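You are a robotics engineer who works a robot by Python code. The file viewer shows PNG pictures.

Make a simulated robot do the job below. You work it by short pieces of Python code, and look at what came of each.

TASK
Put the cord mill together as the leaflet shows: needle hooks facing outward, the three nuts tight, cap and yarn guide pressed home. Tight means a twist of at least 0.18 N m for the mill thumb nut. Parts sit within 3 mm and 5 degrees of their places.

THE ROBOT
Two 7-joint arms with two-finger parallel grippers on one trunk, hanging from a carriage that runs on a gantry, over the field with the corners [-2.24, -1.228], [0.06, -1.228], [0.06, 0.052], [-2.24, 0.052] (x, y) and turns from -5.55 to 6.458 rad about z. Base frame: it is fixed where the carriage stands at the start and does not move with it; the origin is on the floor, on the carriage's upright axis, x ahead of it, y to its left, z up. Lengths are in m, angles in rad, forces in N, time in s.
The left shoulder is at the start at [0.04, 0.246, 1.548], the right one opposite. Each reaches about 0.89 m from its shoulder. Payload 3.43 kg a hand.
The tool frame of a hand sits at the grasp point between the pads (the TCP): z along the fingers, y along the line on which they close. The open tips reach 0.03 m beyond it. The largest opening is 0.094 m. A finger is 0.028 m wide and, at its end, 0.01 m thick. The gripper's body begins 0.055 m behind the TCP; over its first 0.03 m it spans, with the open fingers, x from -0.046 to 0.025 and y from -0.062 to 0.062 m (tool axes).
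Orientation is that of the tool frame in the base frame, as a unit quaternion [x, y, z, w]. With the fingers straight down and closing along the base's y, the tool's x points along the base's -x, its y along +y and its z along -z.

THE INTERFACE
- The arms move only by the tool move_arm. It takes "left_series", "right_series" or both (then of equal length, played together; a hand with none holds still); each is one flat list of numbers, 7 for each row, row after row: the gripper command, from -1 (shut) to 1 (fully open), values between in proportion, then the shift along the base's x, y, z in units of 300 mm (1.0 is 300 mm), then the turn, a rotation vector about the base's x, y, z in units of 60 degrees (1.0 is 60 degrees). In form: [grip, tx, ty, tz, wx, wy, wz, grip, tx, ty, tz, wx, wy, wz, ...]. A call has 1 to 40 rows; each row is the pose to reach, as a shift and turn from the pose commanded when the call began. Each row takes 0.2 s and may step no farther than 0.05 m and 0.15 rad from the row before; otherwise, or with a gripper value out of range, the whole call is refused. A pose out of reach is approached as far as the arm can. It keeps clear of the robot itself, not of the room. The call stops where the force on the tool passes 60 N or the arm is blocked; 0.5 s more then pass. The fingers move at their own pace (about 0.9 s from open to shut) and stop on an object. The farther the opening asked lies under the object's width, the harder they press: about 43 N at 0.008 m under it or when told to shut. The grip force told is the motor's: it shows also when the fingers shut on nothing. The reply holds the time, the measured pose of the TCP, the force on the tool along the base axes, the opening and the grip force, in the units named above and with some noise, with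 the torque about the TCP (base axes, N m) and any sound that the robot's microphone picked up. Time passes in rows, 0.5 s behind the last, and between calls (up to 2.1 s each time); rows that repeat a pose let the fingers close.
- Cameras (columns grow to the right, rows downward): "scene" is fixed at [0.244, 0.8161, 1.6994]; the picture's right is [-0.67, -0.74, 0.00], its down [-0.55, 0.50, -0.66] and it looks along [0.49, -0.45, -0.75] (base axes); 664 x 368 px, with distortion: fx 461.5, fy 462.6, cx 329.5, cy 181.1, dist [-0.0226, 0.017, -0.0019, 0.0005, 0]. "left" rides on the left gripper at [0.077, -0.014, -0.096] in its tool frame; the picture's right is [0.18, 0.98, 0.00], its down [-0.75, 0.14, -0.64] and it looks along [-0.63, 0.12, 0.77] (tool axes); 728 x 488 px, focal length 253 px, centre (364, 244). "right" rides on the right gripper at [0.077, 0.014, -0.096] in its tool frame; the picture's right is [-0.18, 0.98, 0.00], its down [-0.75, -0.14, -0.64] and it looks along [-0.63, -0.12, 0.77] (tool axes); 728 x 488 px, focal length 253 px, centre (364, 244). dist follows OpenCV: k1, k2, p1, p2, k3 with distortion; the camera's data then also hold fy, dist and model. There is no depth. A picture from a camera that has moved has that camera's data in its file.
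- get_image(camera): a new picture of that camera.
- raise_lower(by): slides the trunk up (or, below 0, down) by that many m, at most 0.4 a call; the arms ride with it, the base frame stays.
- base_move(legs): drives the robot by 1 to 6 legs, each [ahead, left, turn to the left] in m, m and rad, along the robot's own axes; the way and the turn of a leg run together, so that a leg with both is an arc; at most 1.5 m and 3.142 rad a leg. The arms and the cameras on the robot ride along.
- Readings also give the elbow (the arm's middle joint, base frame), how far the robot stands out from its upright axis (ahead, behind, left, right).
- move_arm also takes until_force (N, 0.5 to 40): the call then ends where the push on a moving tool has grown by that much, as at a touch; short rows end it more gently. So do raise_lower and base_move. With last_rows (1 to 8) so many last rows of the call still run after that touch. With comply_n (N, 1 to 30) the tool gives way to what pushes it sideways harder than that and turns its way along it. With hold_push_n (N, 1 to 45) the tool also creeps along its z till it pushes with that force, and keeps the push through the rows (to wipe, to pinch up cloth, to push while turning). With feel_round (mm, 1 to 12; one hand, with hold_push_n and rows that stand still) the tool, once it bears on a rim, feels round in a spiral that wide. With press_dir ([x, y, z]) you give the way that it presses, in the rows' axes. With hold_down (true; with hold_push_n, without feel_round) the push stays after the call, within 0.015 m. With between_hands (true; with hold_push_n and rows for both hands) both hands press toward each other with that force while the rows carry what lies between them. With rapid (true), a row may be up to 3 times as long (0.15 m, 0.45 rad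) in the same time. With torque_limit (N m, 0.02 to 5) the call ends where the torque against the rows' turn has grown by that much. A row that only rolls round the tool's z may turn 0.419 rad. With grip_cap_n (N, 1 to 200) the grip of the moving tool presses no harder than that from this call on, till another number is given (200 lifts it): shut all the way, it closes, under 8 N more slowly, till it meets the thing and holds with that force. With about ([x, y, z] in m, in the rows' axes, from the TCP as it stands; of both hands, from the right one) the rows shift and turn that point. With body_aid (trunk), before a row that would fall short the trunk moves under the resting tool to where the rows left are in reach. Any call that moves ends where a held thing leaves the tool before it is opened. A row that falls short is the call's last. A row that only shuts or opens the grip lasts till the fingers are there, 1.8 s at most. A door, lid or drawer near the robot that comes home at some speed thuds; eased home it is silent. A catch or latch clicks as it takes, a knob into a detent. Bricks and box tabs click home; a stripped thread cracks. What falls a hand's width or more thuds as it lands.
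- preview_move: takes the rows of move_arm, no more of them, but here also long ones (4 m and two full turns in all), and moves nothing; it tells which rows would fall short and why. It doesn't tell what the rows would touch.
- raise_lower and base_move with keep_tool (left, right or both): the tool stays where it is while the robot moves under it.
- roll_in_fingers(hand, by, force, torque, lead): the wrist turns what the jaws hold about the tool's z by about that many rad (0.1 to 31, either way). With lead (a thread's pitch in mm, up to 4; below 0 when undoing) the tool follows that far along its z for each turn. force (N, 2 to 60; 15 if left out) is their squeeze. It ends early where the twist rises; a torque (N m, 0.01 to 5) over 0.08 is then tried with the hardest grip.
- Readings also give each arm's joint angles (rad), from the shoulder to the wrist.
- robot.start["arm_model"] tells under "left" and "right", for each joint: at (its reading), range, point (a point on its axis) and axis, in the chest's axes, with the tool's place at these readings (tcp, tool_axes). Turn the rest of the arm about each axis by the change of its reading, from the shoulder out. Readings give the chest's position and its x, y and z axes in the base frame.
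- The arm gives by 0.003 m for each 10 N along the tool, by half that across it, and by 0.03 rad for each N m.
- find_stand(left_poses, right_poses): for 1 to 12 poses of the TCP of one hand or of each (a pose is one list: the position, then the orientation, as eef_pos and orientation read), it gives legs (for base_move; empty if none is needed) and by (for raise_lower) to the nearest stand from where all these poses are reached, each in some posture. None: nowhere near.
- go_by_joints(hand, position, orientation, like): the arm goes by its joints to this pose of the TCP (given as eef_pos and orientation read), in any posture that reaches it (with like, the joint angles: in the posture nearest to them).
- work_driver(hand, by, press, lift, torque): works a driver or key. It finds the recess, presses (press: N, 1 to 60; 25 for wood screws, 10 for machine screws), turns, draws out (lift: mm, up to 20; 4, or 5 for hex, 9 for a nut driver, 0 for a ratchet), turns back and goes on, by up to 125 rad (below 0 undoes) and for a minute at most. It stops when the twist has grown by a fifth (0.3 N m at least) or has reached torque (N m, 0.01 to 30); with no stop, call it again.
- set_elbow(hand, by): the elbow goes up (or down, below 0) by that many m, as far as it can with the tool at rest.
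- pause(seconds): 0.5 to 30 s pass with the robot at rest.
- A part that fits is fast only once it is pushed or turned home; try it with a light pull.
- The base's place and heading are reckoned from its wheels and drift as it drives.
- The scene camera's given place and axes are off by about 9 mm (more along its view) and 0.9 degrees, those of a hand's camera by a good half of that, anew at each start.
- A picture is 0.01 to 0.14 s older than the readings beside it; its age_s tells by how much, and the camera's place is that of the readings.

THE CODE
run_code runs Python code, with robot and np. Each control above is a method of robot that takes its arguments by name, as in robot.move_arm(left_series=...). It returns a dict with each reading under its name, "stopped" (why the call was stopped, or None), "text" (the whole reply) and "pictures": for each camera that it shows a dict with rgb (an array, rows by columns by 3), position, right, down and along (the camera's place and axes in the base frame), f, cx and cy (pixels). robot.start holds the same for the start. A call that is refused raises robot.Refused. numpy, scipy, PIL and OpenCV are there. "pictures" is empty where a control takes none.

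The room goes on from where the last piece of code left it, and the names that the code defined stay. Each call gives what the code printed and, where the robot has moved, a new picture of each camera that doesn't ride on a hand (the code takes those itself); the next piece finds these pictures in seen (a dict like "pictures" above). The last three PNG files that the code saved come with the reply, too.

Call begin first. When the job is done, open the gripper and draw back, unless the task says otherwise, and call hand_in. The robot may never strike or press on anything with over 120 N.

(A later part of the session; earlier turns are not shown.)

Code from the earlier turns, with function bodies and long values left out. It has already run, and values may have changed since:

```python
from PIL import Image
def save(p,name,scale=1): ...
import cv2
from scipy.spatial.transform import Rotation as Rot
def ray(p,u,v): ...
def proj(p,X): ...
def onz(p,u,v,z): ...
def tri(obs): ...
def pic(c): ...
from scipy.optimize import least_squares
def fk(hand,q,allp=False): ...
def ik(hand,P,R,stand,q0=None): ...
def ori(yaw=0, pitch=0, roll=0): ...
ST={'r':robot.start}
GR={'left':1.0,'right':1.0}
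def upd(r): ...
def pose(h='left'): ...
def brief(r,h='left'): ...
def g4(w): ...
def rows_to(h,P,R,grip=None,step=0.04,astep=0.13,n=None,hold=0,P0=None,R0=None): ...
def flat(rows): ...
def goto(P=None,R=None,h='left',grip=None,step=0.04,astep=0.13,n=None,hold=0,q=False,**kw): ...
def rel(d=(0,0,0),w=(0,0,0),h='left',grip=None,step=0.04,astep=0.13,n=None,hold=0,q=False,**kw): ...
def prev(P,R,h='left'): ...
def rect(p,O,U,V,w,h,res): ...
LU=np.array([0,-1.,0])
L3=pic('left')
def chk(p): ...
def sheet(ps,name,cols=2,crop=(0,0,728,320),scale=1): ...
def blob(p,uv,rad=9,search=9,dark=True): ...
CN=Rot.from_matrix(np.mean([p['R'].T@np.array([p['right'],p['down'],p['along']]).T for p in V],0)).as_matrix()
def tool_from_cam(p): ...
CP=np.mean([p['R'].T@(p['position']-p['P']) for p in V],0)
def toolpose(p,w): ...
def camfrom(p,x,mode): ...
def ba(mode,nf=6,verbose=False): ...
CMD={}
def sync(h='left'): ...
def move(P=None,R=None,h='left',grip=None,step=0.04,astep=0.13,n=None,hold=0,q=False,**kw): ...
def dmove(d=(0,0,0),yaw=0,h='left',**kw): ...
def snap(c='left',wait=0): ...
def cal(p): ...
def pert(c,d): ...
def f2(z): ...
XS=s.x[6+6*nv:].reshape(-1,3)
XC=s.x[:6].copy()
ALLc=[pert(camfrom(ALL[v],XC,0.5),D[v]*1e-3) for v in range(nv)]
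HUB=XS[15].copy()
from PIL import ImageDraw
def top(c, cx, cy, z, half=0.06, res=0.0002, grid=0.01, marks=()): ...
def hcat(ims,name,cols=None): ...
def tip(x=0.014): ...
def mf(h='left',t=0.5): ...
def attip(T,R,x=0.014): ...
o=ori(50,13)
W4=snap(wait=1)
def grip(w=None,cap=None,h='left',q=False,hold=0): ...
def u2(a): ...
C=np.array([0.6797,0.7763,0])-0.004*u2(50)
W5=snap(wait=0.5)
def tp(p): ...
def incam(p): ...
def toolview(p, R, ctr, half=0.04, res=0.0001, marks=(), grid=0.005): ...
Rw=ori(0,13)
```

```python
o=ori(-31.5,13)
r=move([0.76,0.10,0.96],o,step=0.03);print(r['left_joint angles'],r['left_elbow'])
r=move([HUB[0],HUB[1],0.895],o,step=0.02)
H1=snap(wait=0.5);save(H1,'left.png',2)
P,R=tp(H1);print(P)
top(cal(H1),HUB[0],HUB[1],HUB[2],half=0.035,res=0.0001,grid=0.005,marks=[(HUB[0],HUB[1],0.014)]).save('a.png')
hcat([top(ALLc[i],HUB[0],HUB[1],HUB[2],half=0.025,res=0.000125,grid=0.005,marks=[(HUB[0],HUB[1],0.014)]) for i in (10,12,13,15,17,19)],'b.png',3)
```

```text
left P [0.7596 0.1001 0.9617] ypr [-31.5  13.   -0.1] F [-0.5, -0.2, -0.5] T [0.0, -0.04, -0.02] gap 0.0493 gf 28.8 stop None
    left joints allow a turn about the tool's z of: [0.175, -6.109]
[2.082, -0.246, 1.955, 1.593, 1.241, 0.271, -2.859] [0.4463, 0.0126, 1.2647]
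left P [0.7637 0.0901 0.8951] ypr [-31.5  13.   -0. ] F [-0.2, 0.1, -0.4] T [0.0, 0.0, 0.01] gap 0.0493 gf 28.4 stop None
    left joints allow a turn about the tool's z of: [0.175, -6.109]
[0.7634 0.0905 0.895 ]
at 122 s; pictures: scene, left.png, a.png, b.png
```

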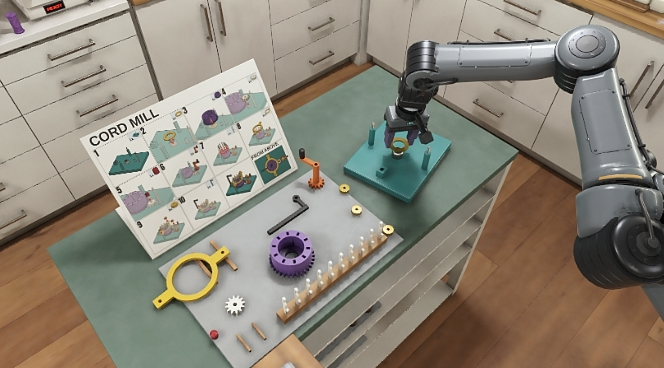

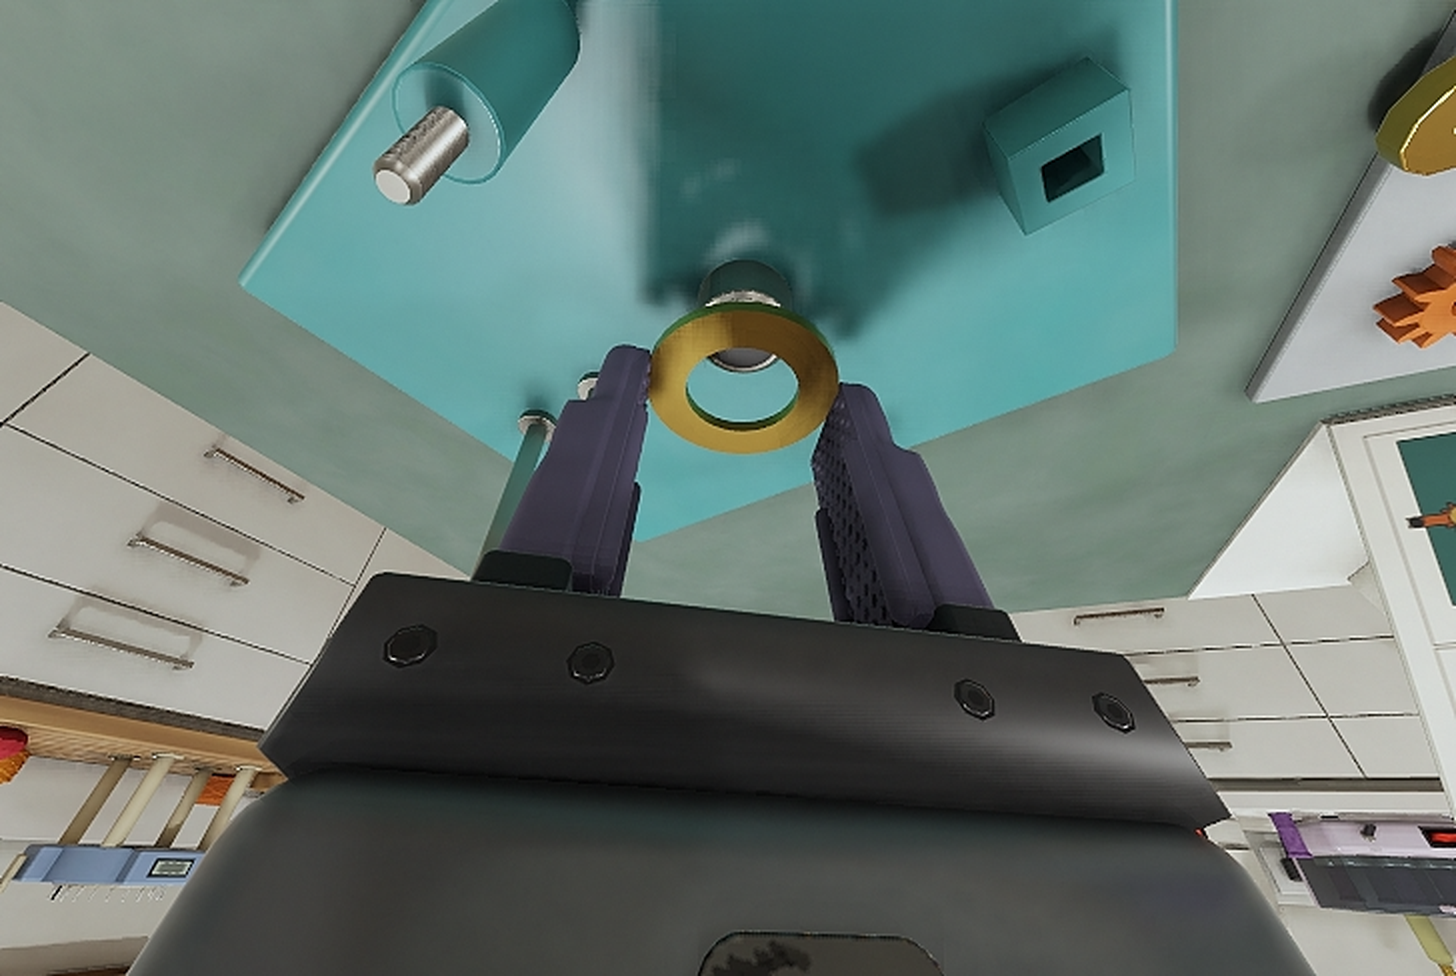

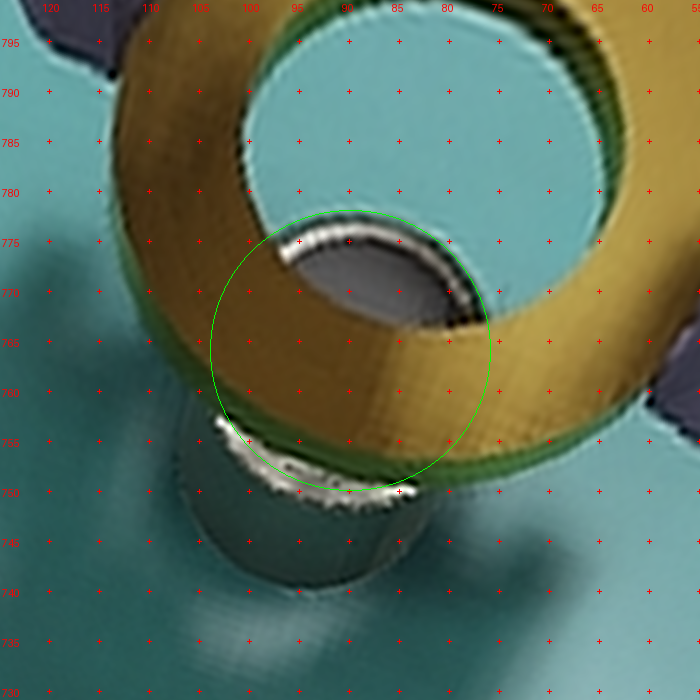

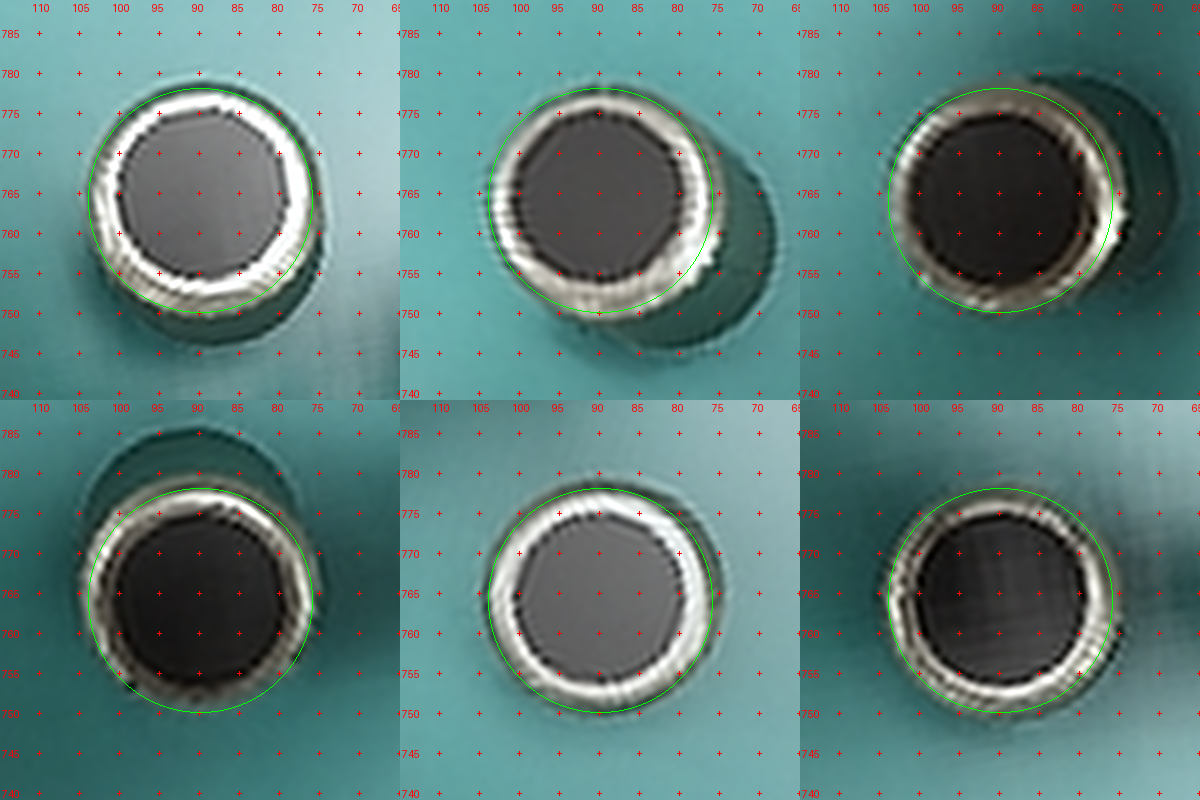

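```python
r=move([HUB[0],HUB[1],0.874],o,step=0.007,until_force=3)
H1=snap(wait=0.5)
P,R=tp(H1);print(P)
hcat([top(cal(H1),HUB[0],HUB[1],HUB[2],half=0.03,res=0.0001,grid=0.005,marks=[(HUB[0],HUB[1],0.0105)]),top(cal(H1),HUB[0],HUB[1],P[2]-0.0286,half=0.03,res=0.0001,grid=0.005,marks=[(HUB[0],HUB[1],0.015)])],'a.png')
```

```text
left P [0.763  0.0915 0.8741] ypr [-31.5  13.   -0. ] F [-0.9, 0.2, -0.6] T [-0.02, -0.04, 0.01] gap 0.0493 gf 28.5 stop None
    left joints allow a turn about the tool's z of: [0.175, -6.109]
[0.7638 0.0913 0.8746]
at 124 s; pictures: scene, a.png
```

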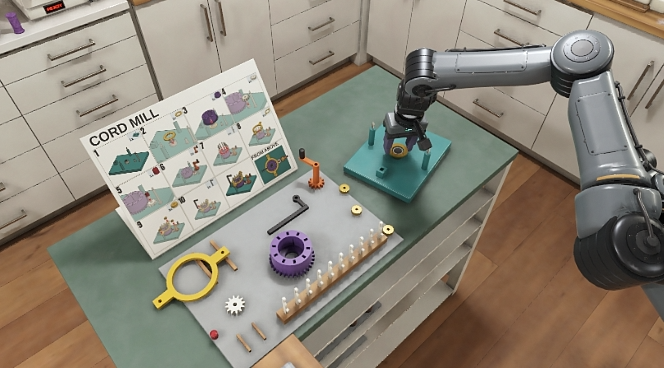

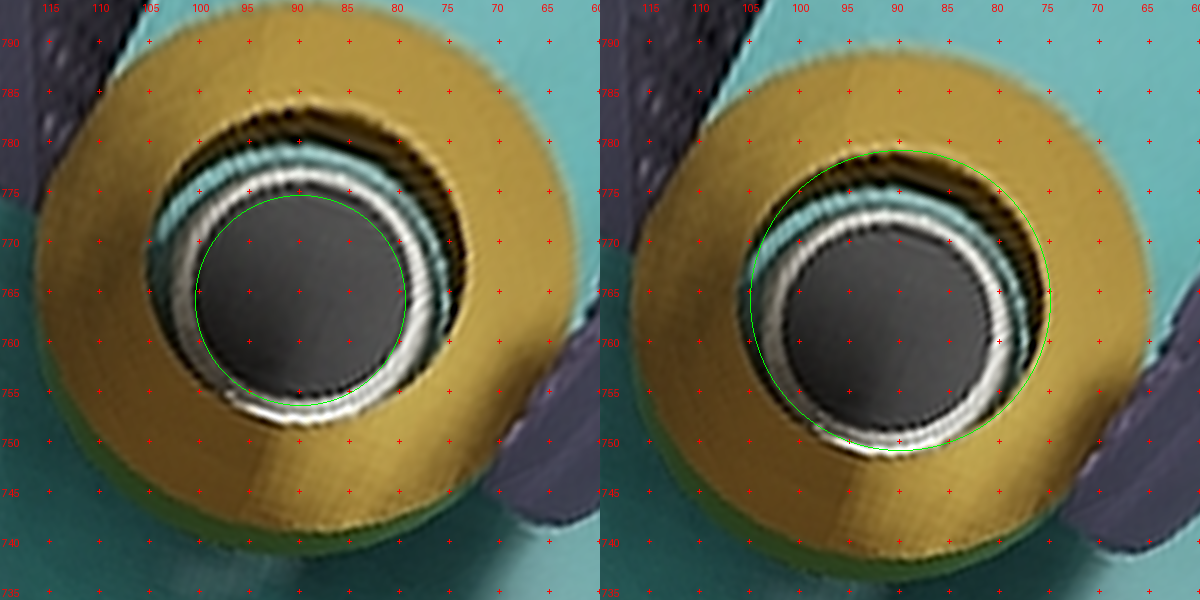

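```python
r=dmove([0.0004,-0.0007,0],q=True)
r=dmove([0,0,-0.028],step=0.002,until_force=3);print(tip(),mf())
save(snap(),'left.png',2)
```

```text
left P [0.7645 0.0907 0.8567] ypr [-31.6  13.    0.1] F [-1.8, 1.5, 1.1] T [0.02, 0.06, -0.03] gap 0.0493 gf 28.4 stop stopped in row 11 (left hand): the force on the tool changed by as much as was asked; the commanded pose now lies on the row's line, as far along as the tool got
    left joints allow a turn about the tool's z of: [0.175, -6.109] | stopped in row 11 (left hand): the force on the tool changed by as much as was asked; the commanded pose now lies on the row's line, as far along as the tool got
[0.7586 0.0944 0.8243] [-1.83  1.45  0.63]
at 128 s; pictures: scene, left.png
```

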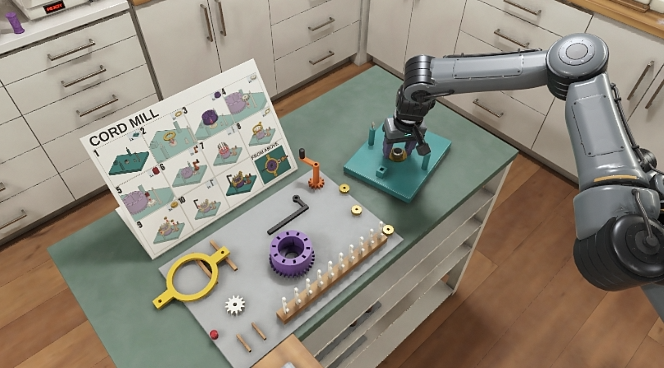

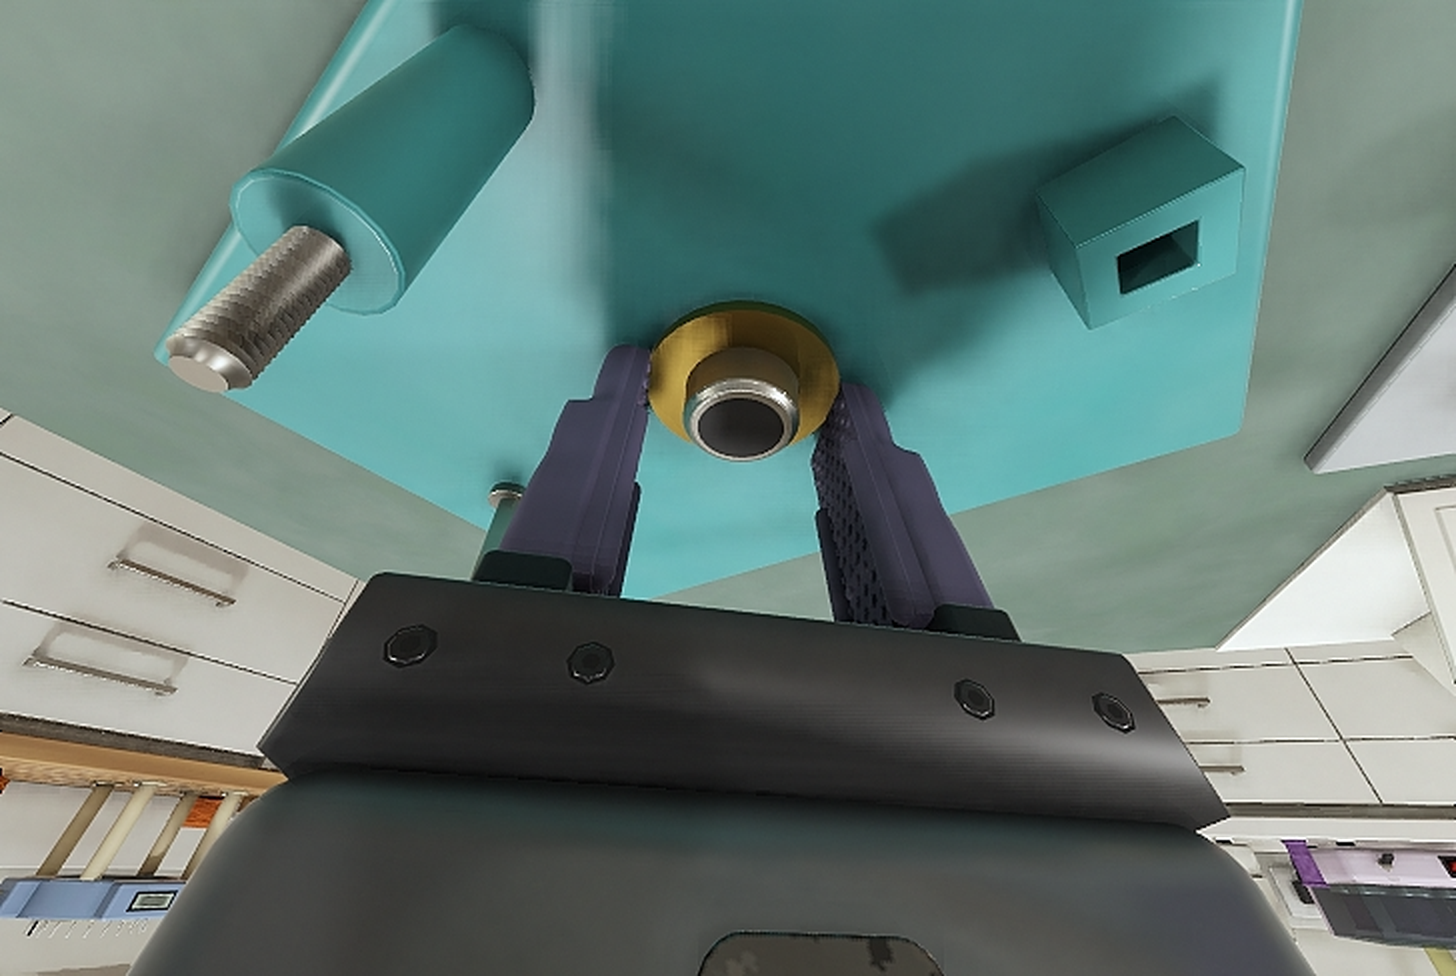

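```python
r=dmove([-0.0004,0.0003,0],q=True);print(mf())
r=dmove([0,0,-0.006],step=0.001,until_force=4);print(tip(),mf())
r=grip(0.064,cap=200,q=True)
r=move([HUB[0],HUB[1],0.97],o,step=0.02,q=True)
H2=snap(wait=0.5);save(H2,'left.png',2)
```

```text
[-0.39  0.51  0.31]
left P [0.7645 0.0908 0.8567] ypr [-31.5  13.2  -0.1] F [-0.7, 0.7, -0.1] T [0.01, 0.02, 0.02] gap 0.0493 gf 28.5 stop stopped in row 4 (left hand): the force on the tool changed by as much as was asked; the commanded pose now lies on the row's line, as far along as the tool got
    left joints allow a turn about the tool's z of: [0.175, -6.109] | stopped in row 4 (left hand): the force on the tool changed by as much as was asked; the commanded pose now lies on the row's line, as far along as the tool got
[0.7587 0.0943 0.8243] [ 0.04 -0.19  0.59]
at 133 s; pictures: scene, left.png
```

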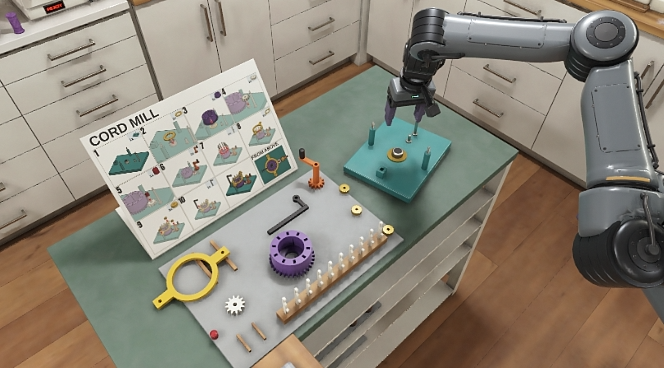

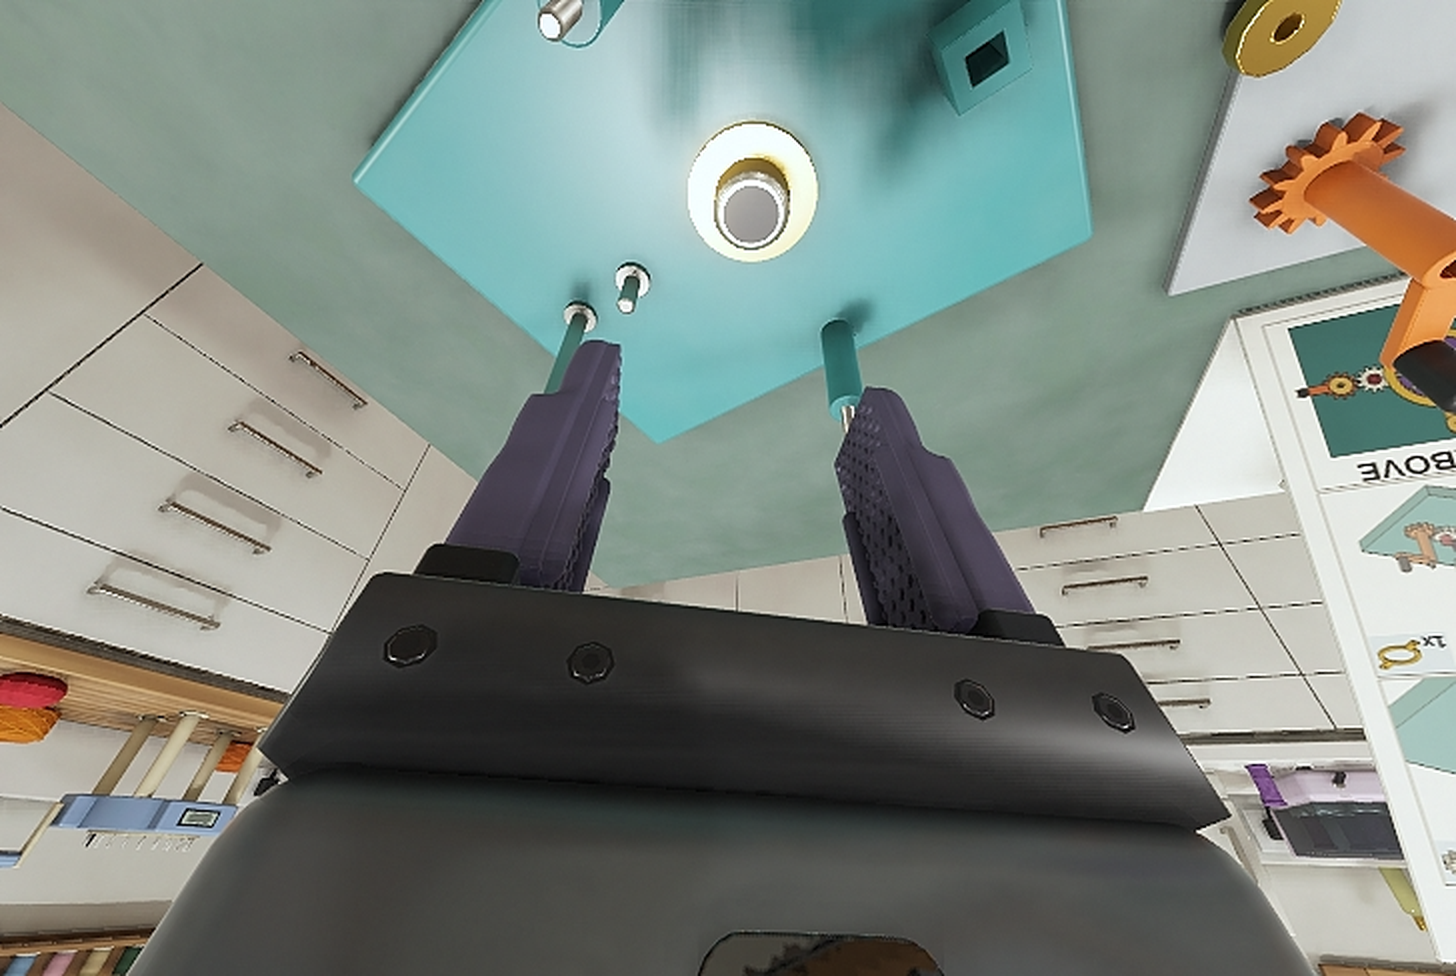

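```python
CY=XS[:10].mean(0);print(CY,np.linalg.norm(XS[:10,:2]-CY[:2],axis=1))
sa=np.degrees(np.arctan2(XS[:10,1]-CY[1],XS[:10,0]-CY[0]))%360;print(sa,sa%36)
def polar(c,ctr,z,r0,r1,a0=0,a1=360,da=0.25,dr=0.0002):
    a=np.radians(np.arange(a0,a1,da));rr=np.arange(r1,r0,-dr)
    X=np.stack([ctr[0]+rr[:,None]*np.cos(a),ctr[1]+rr[:,None]*np.sin(a),np.full((len(rr),len(a)),z)],-1)
    uv=proj(c,X).astype(np.float32)
    im=Image.fromarray(cv2.remap(c['rgb'],uv[...,0],uv[...,1],cv2.INTER_CUBIC));d=ImageDraw.Draw(im)
    for g in range(int(a0),int(a1),10):
        d.line([((g-a0)/da,0),((g-a0)/da,6)],fill=(255,0,0));d.text(((g-a0)/da+2,4),str(g),fill=(255,0,0))
    return im
hcat([polar(ALLc[i],CY,0.8165,0.04,0.06) for i in (0,1,3,4,6,7,8,9)],'a.png',1)
for i in (0,1,3,4,6,7,8,9): print(ALLc[i]['position'])
Image.fromarray(rect(L3,np.array([1.084,0.735,1.058])+LU*0.32+np.array([-0.46,0,-0.888])*0.23,LU,[-0.46,0,-0.888],0.12,0.08,0.0001)).save('b.png')
```

```text
[0.7131 0.4917 0.853 ] [0.037  0.0371 0.0371 0.037  0.037  0.037  0.0371 0.0371 0.0371 0.037 ]
[188.2045 152.2343 116.2636  80.235   44.2286   8.3149 332.2348 296.31   260.3141 224.2523] [8.2045 8.2343 8.2636 8.235  8.2286 8.3149 8.2348 8.31   8.3141 8.2523]
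[0.6454 0.4506 1.0713]
[0.6444 0.5676 1.0549]
[0.6357 0.5092 1.0523]
[0.586  0.4826 1.0225]
[0.6855 0.3522 1.0442]
[0.6467 0.5147 1.05  ]
[0.5965 0.4546 1.0184]
[0.7122 0.4531 1.0761]
at 133 s; pictures: a.png, b.png
```

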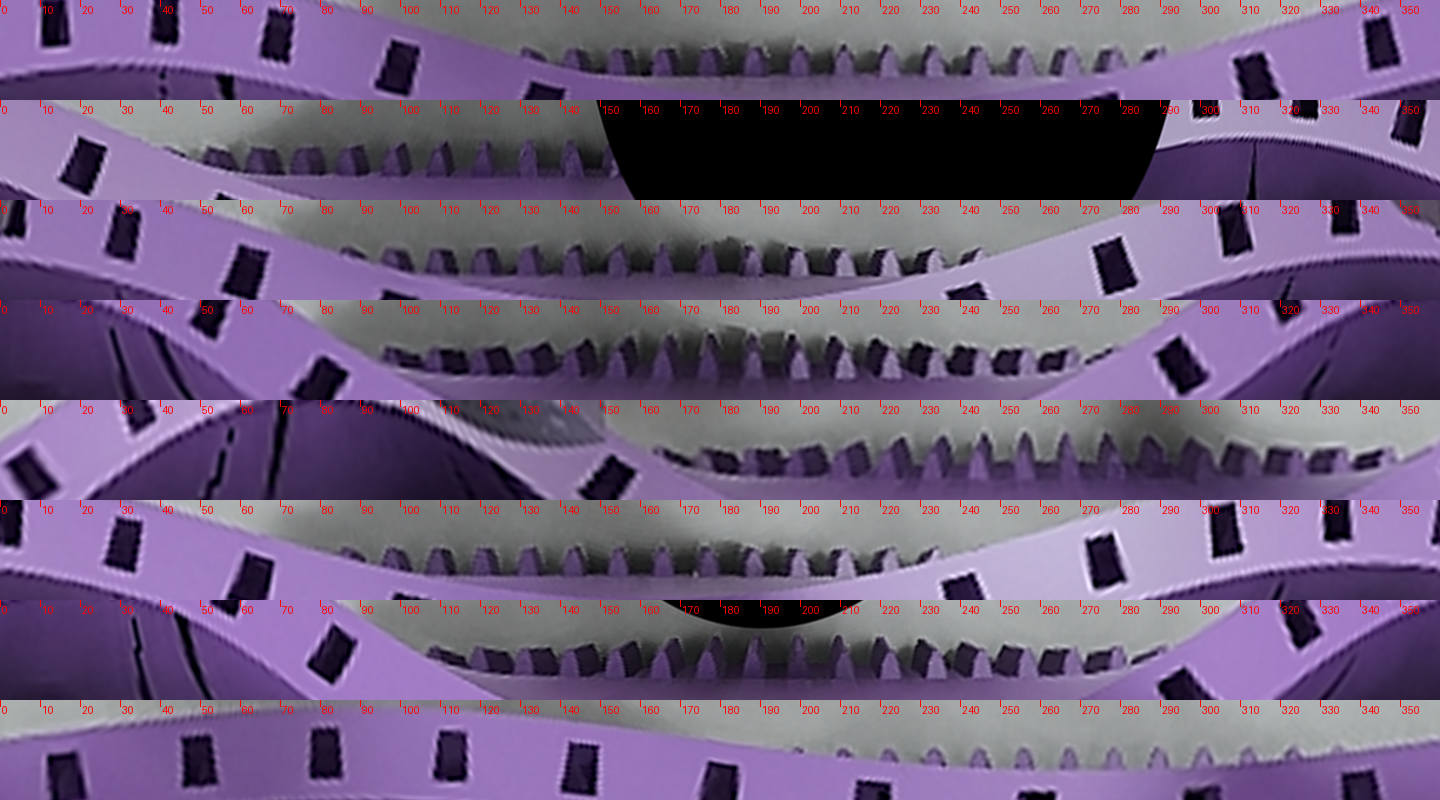

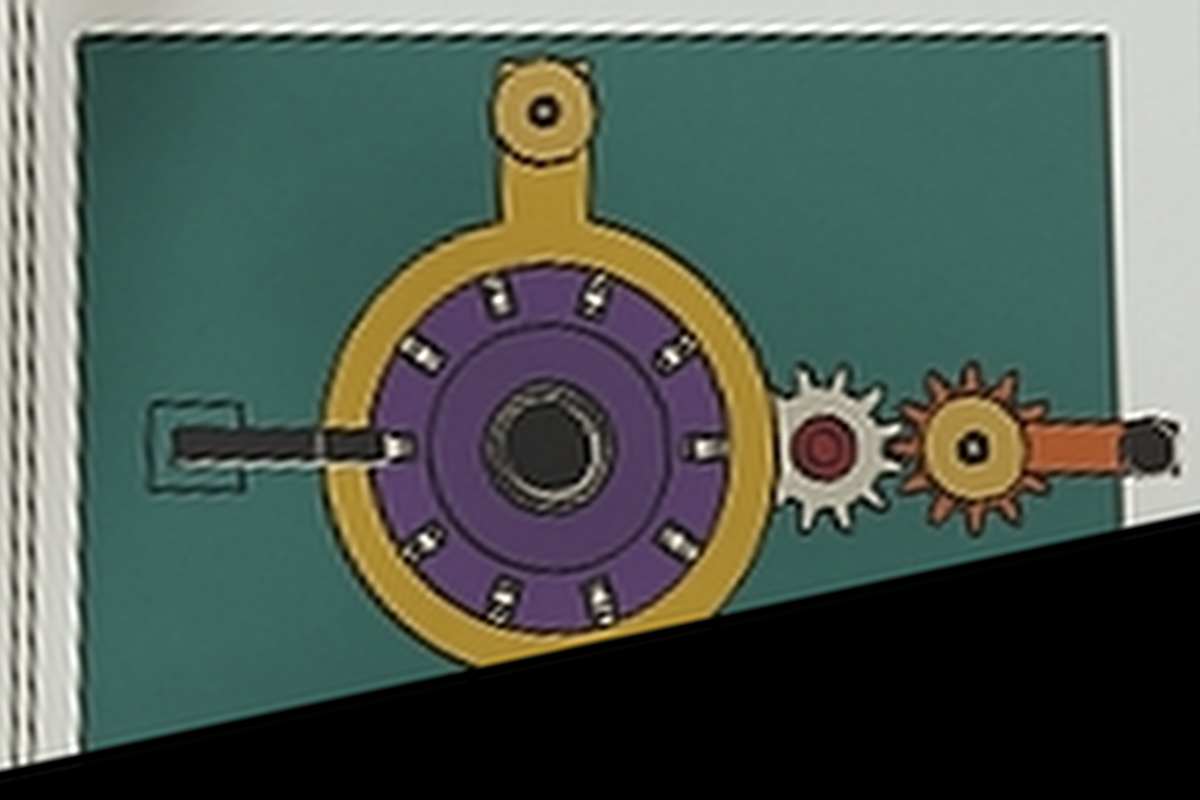

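```python
r=move([0.74,0.30,0.98],ori(20,0),grip=1.0,q=True)
r=upd(robot.raise_lower(by=0.08,keep_tool='left'));sync();sync('right')
o=ori(60,0)
r=move([CY[0],CY[1],0.93],o);print(r['left_joint angles'],r['left_elbow'])
r=move([CY[0],CY[1],0.892],o,q=True)
C1=snap(wait=0.5);P,R=tp(C1);print(P)
def slotfit(c,ctr,ph,z,rad=12,search=6):
    out=[]
    for k in range(10):
        a=ph+36*k;X=np.array([ctr[0],ctr[1],z])+0.037*u2(a)
        b=blob(c,proj(c,X),rad=rad,search=search)
        if b is not None: out.append((a,onz(c,*b,z)))
    def f(x): return np.concatenate([(np.array([x[0],x[1],z])+x[3]*u2(a+x[2])-X)[:2] for a,X in out])*1000
    s=least_squares(f,[ctr[0],ctr[1],0,0.037],loss='soft_l1',f_scale=0.2,x_scale=[1e-3,1e-3,1,1e-3])
    return s.x,len(out),np.abs(s.fun).max()
print(slotfit(cal(C1),CY,8.25,0.853))
save(C1,'left.png',2)
```

```text
left P [0.7121 0.4938 0.9326] ypr [59.8 -0.2  0.1] F [0.4, -0.1, 0.7] T [-0.02, -0.01, -0.03] gap 0.0939 gf 0.1 stop None
    left joints allow a turn about the tool's z of: [1.222, -5.934]
[2.053, 0.595, 1.904, 1.389, 1.026, 0.497, -1.976] [0.5513, 0.2697, 1.3049]
[0.7118 0.493  0.8923]
Traceback (most recent call last):
  File "code30", line 17, in <module>
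    print(slotfit(cal(C1),CY,8.25,0.853))
          ~~~~~~~^^^^^^^^^^^^^^^^^^^^^^^
  File "code30", line 15, in slotfit
    s=least_squares(f,[ctr[0],ctr[1],0,0.037],loss='soft_l1',f_scale=0.2,x_scale=[1e-3,1e-3,1,1e-3])
  File "code30", line 14, in f
    def f(x): return np.concatenate([(np.array([x[0],x[1],z])+x[3]*u2(a+x[2])-X)[:2] for a,X in out])*1000
                     ~~~~~~~~~~~~~~^^^^^^^^^^^^^^^^^^^^^^^^^^^^^^^^^^^^^^^^^^^^^^^^^^^^^^^^^^^^^^^^^^
ValueError: need at least one array to concatenate
at 140 s; pictures: scene
```

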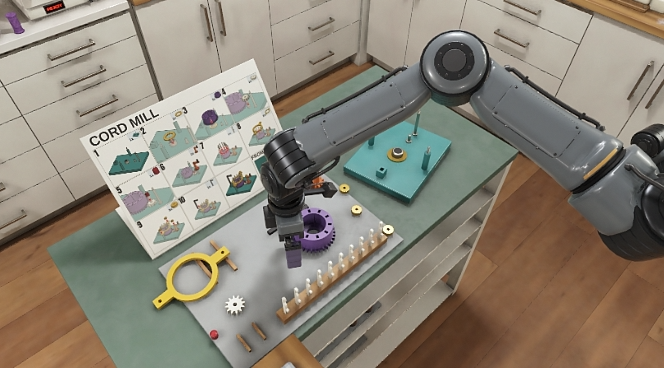

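```python
save(C1,'a.png',2)
p=snap();save(p,'b.png',2);save(snap('scene'),'scene.png',2)
print(ST['r']['text'])
```

```text
clock: 140.4
left_eef_pos: [0.7113, 0.4931, 0.8928]
left_orientation: [-0.499, 0.867, 0.001, 0.001]
left_force: [-1.4, -0.2, 0.4]
left_mean force: [-0.22, 0.19, -0.35]
left_wrist_torque: [-0.03, -0.04, 0.0]
left_finger_gap: 0.0939
left_gripper_force: 0.2
left_joint angles: [1.981, 0.621, 1.984, 1.377, 0.969, 0.445, -1.99]
left_elbow: [0.5561, 0.2698, 1.2825]
right_eef_pos: [0.3181, -0.2966, 0.7549]
right_orientation: [0.297, 0.955, 0.0, 0.0]
right_force: [0.7, 0.7, 0.3]
right_mean force: [0.2, 0.11, 0.18]
right_wrist_torque: [-0.01, 0.02, -0.04]
right_finger_gap: 0.0939
right_gripper_force: 0.0
right_joint angles: [-0.007, -0.073, -0.194, 1.904, -0.216, -1.92, 0.396]
right_elbow: [-0.0072, -0.1658, 0.8543]
trunk travel left (down, up): [-0.424, 0.357]
robot x, y, heading: [0.0558, 0.0479, -0.604]
stands out: [0.459, 0.094, 0.787, 0.308]
chest position: [0.0594, 0.0488, 1.1912]
chest axes: [[0.8232, -0.5678, 0.0], [0.5678, 0.8232, 0.0], [0.0, 0.0, 1.0]]
at 140 s; pictures: a.png, b.png, scene.png
```

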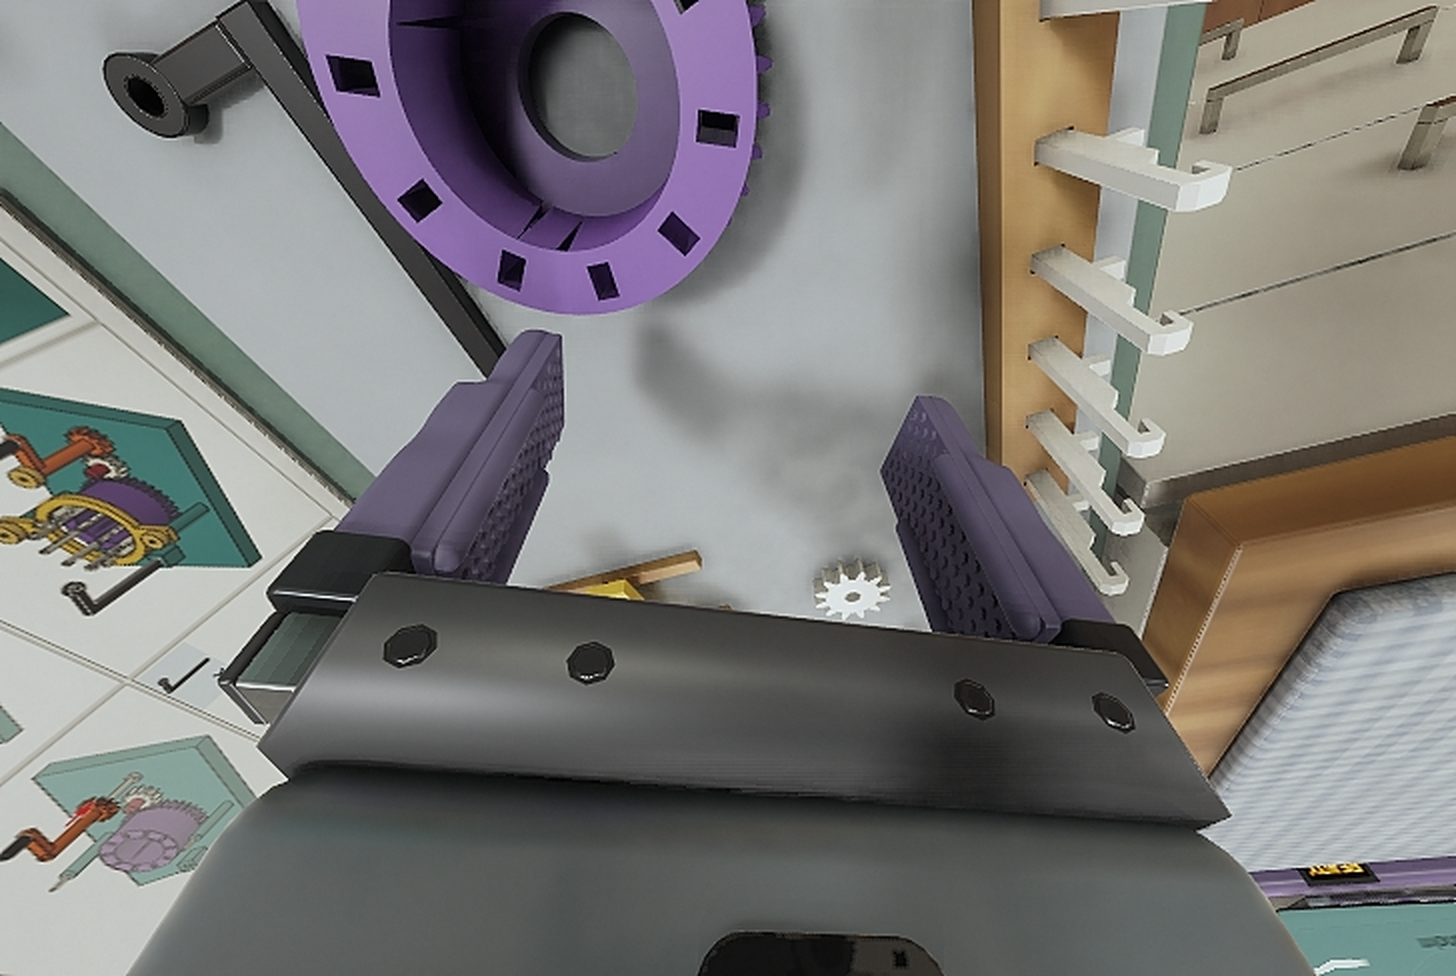

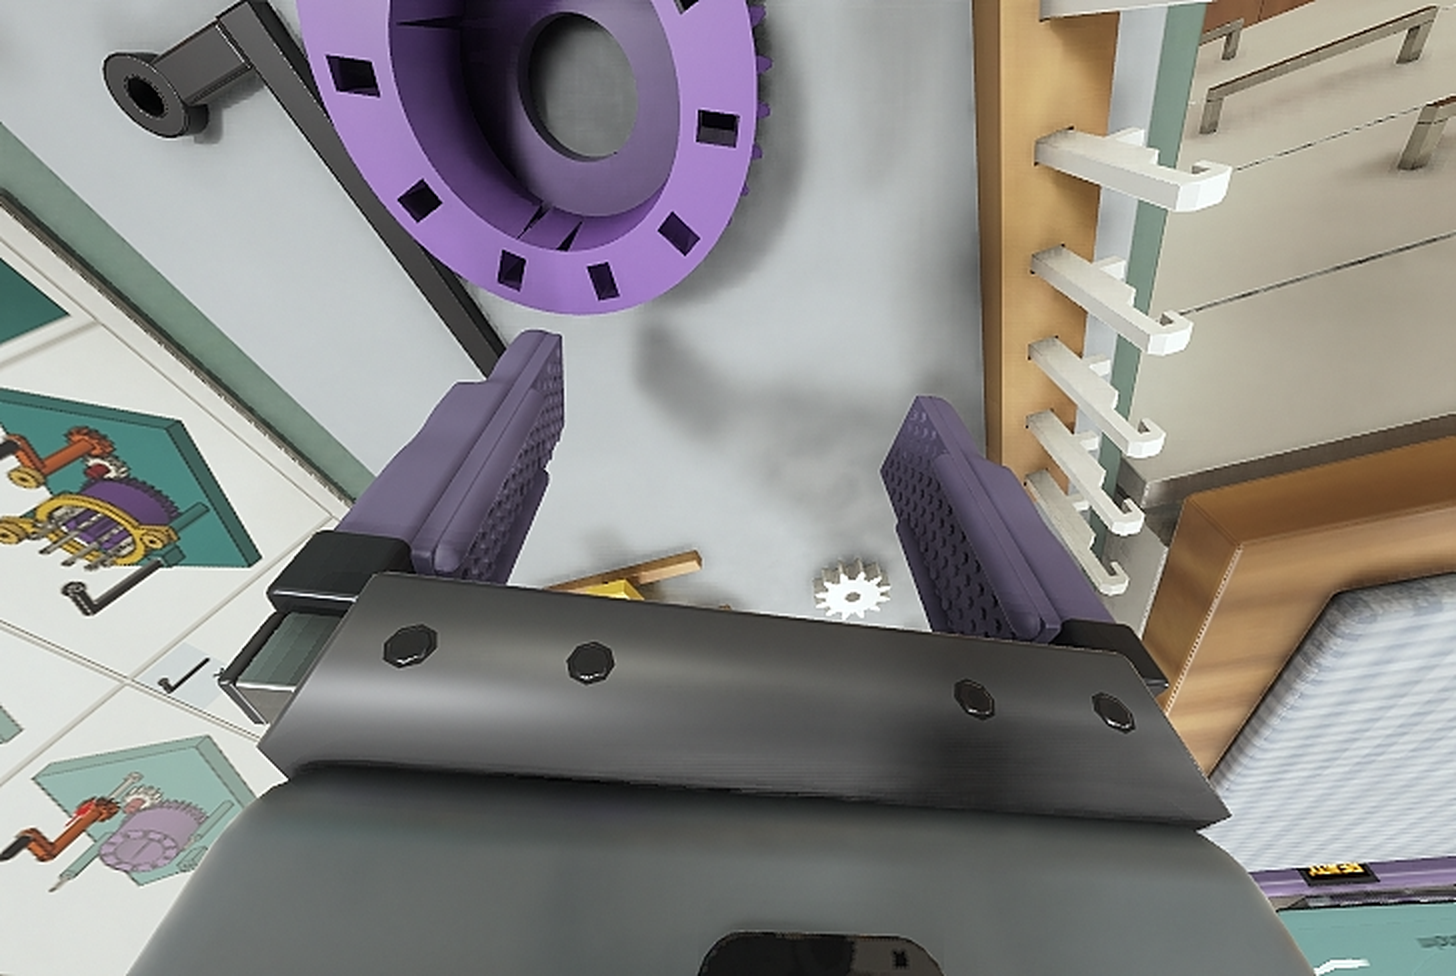

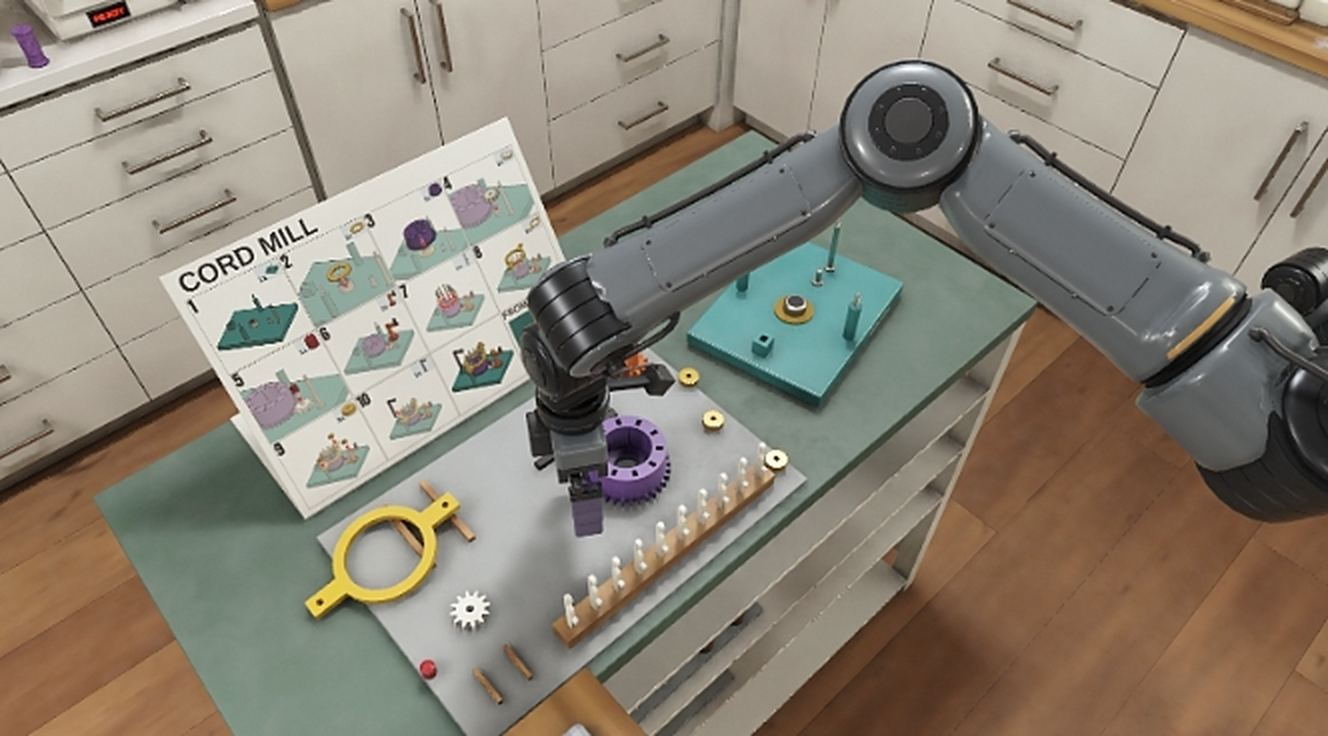

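```python
r=move([CY[0],CY[1],0.94],o,q=True)
r=move([0.715,0.43,0.94],o,q=True)
C2=snap(wait=0.5);c=cal(C2)
top(c,0.715,0.42,0.853,half=0.07).save('a.png');save(C2,'left.png',2)
```

```text
at 143 s; pictures: scene, a.png, left.png
```

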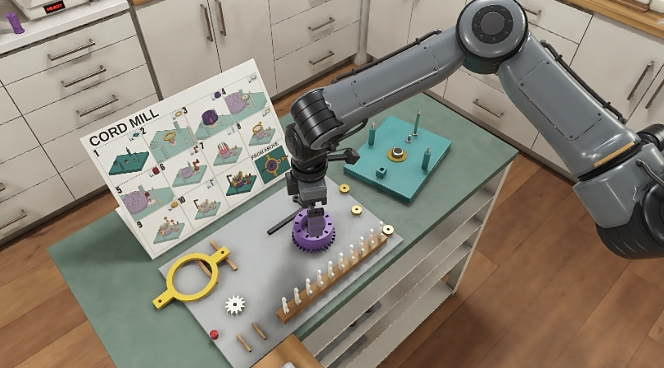

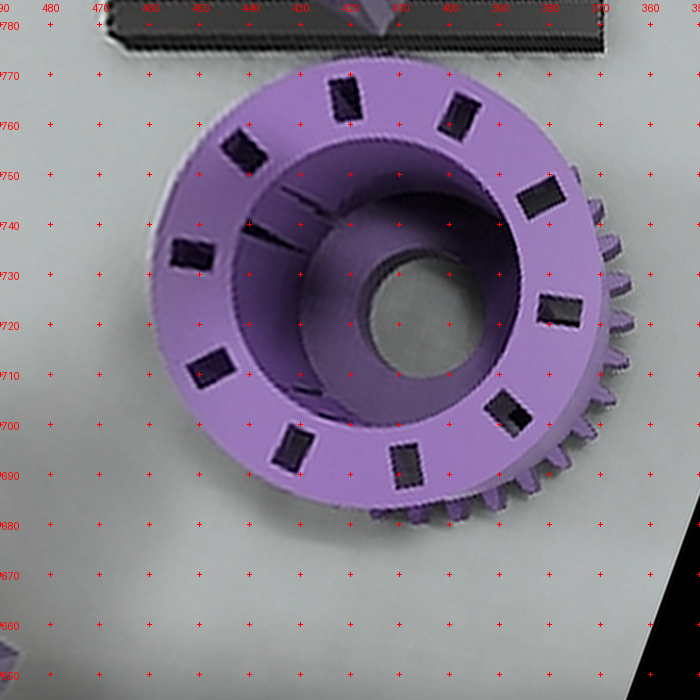

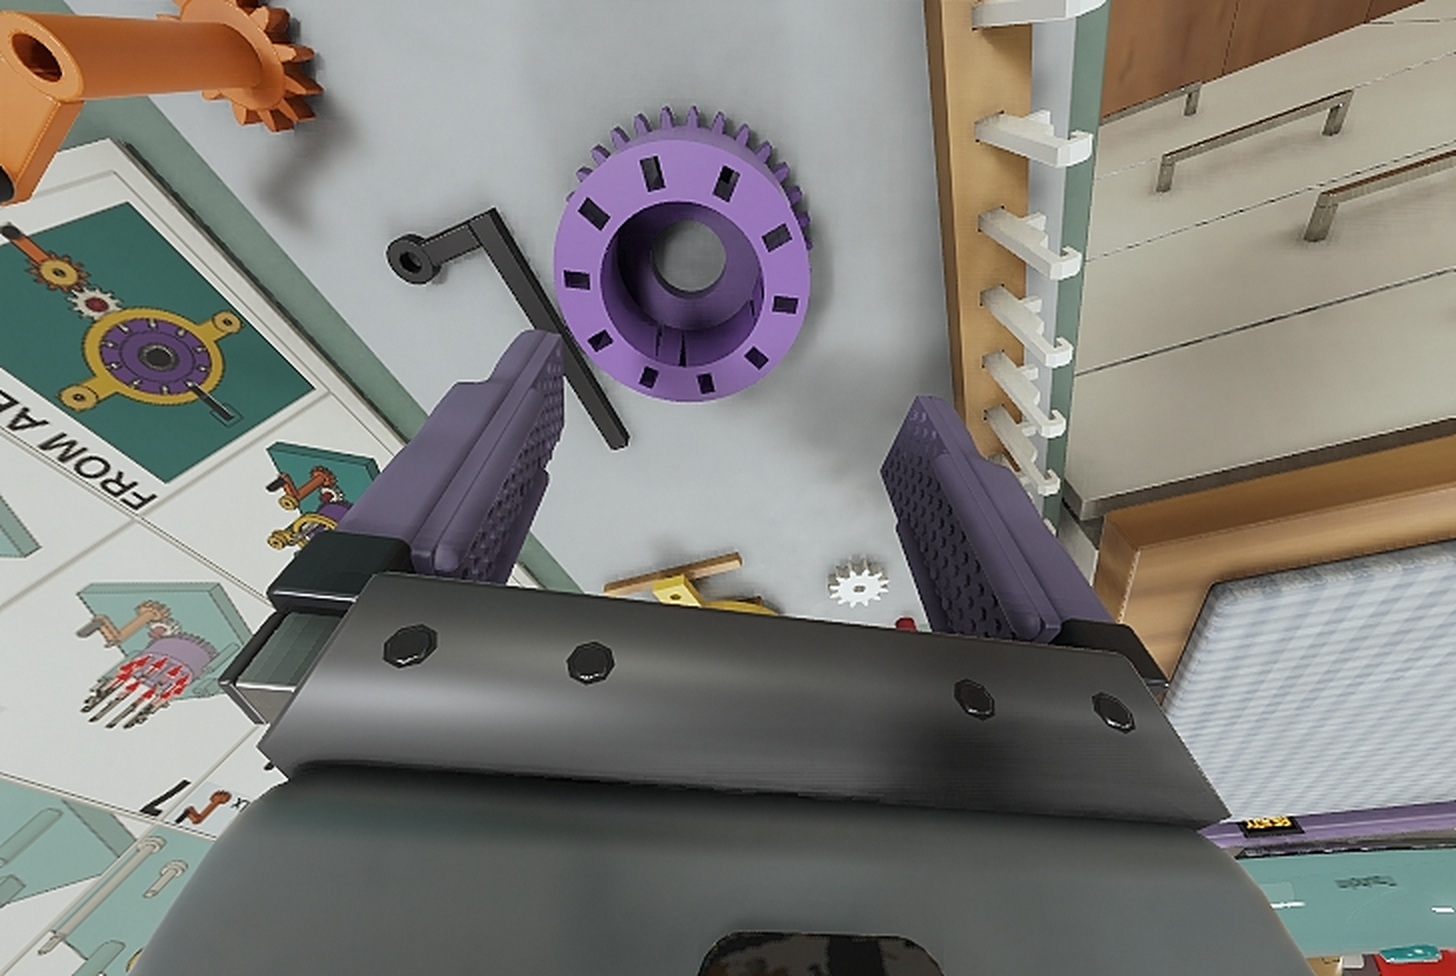

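```python
x,n,e=slotfit(cal(C2),[0.7285,0.4148],9,0.853);print(x,n,e)
CY=np.array([x[0],x[1],0.853]);PH=9+x[2]
r=move([CY[0],CY[1],0.892],o,q=True)
C1=snap(wait=0.5);P,R=tp(C1);print(P,CMD['left'][0])
x,n,e=slotfit(cal(C1),CY,PH,0.853,rad=14);print(x,n,e,'offset in tool',R.T@(np.array([x[0],x[1],P[2]])-P))
polar(cal(C2),CY,0.8165,0.04,0.06).save('a.png')
save(C1,'left.png',2)
```

```text
[0.7285 0.4148 0.4047 0.0371] 10 0.08300473660316499
[0.7284 0.4165 0.8942] [0.7285 0.4148 0.892 ]
[ 0.7286  0.4149 -0.0504  0.0372] 10 0.050582562923562335 offset in tool [ 0.0013 -0.0011 -0.    ]
at 144 s; pictures: scene, a.png, left.png
```

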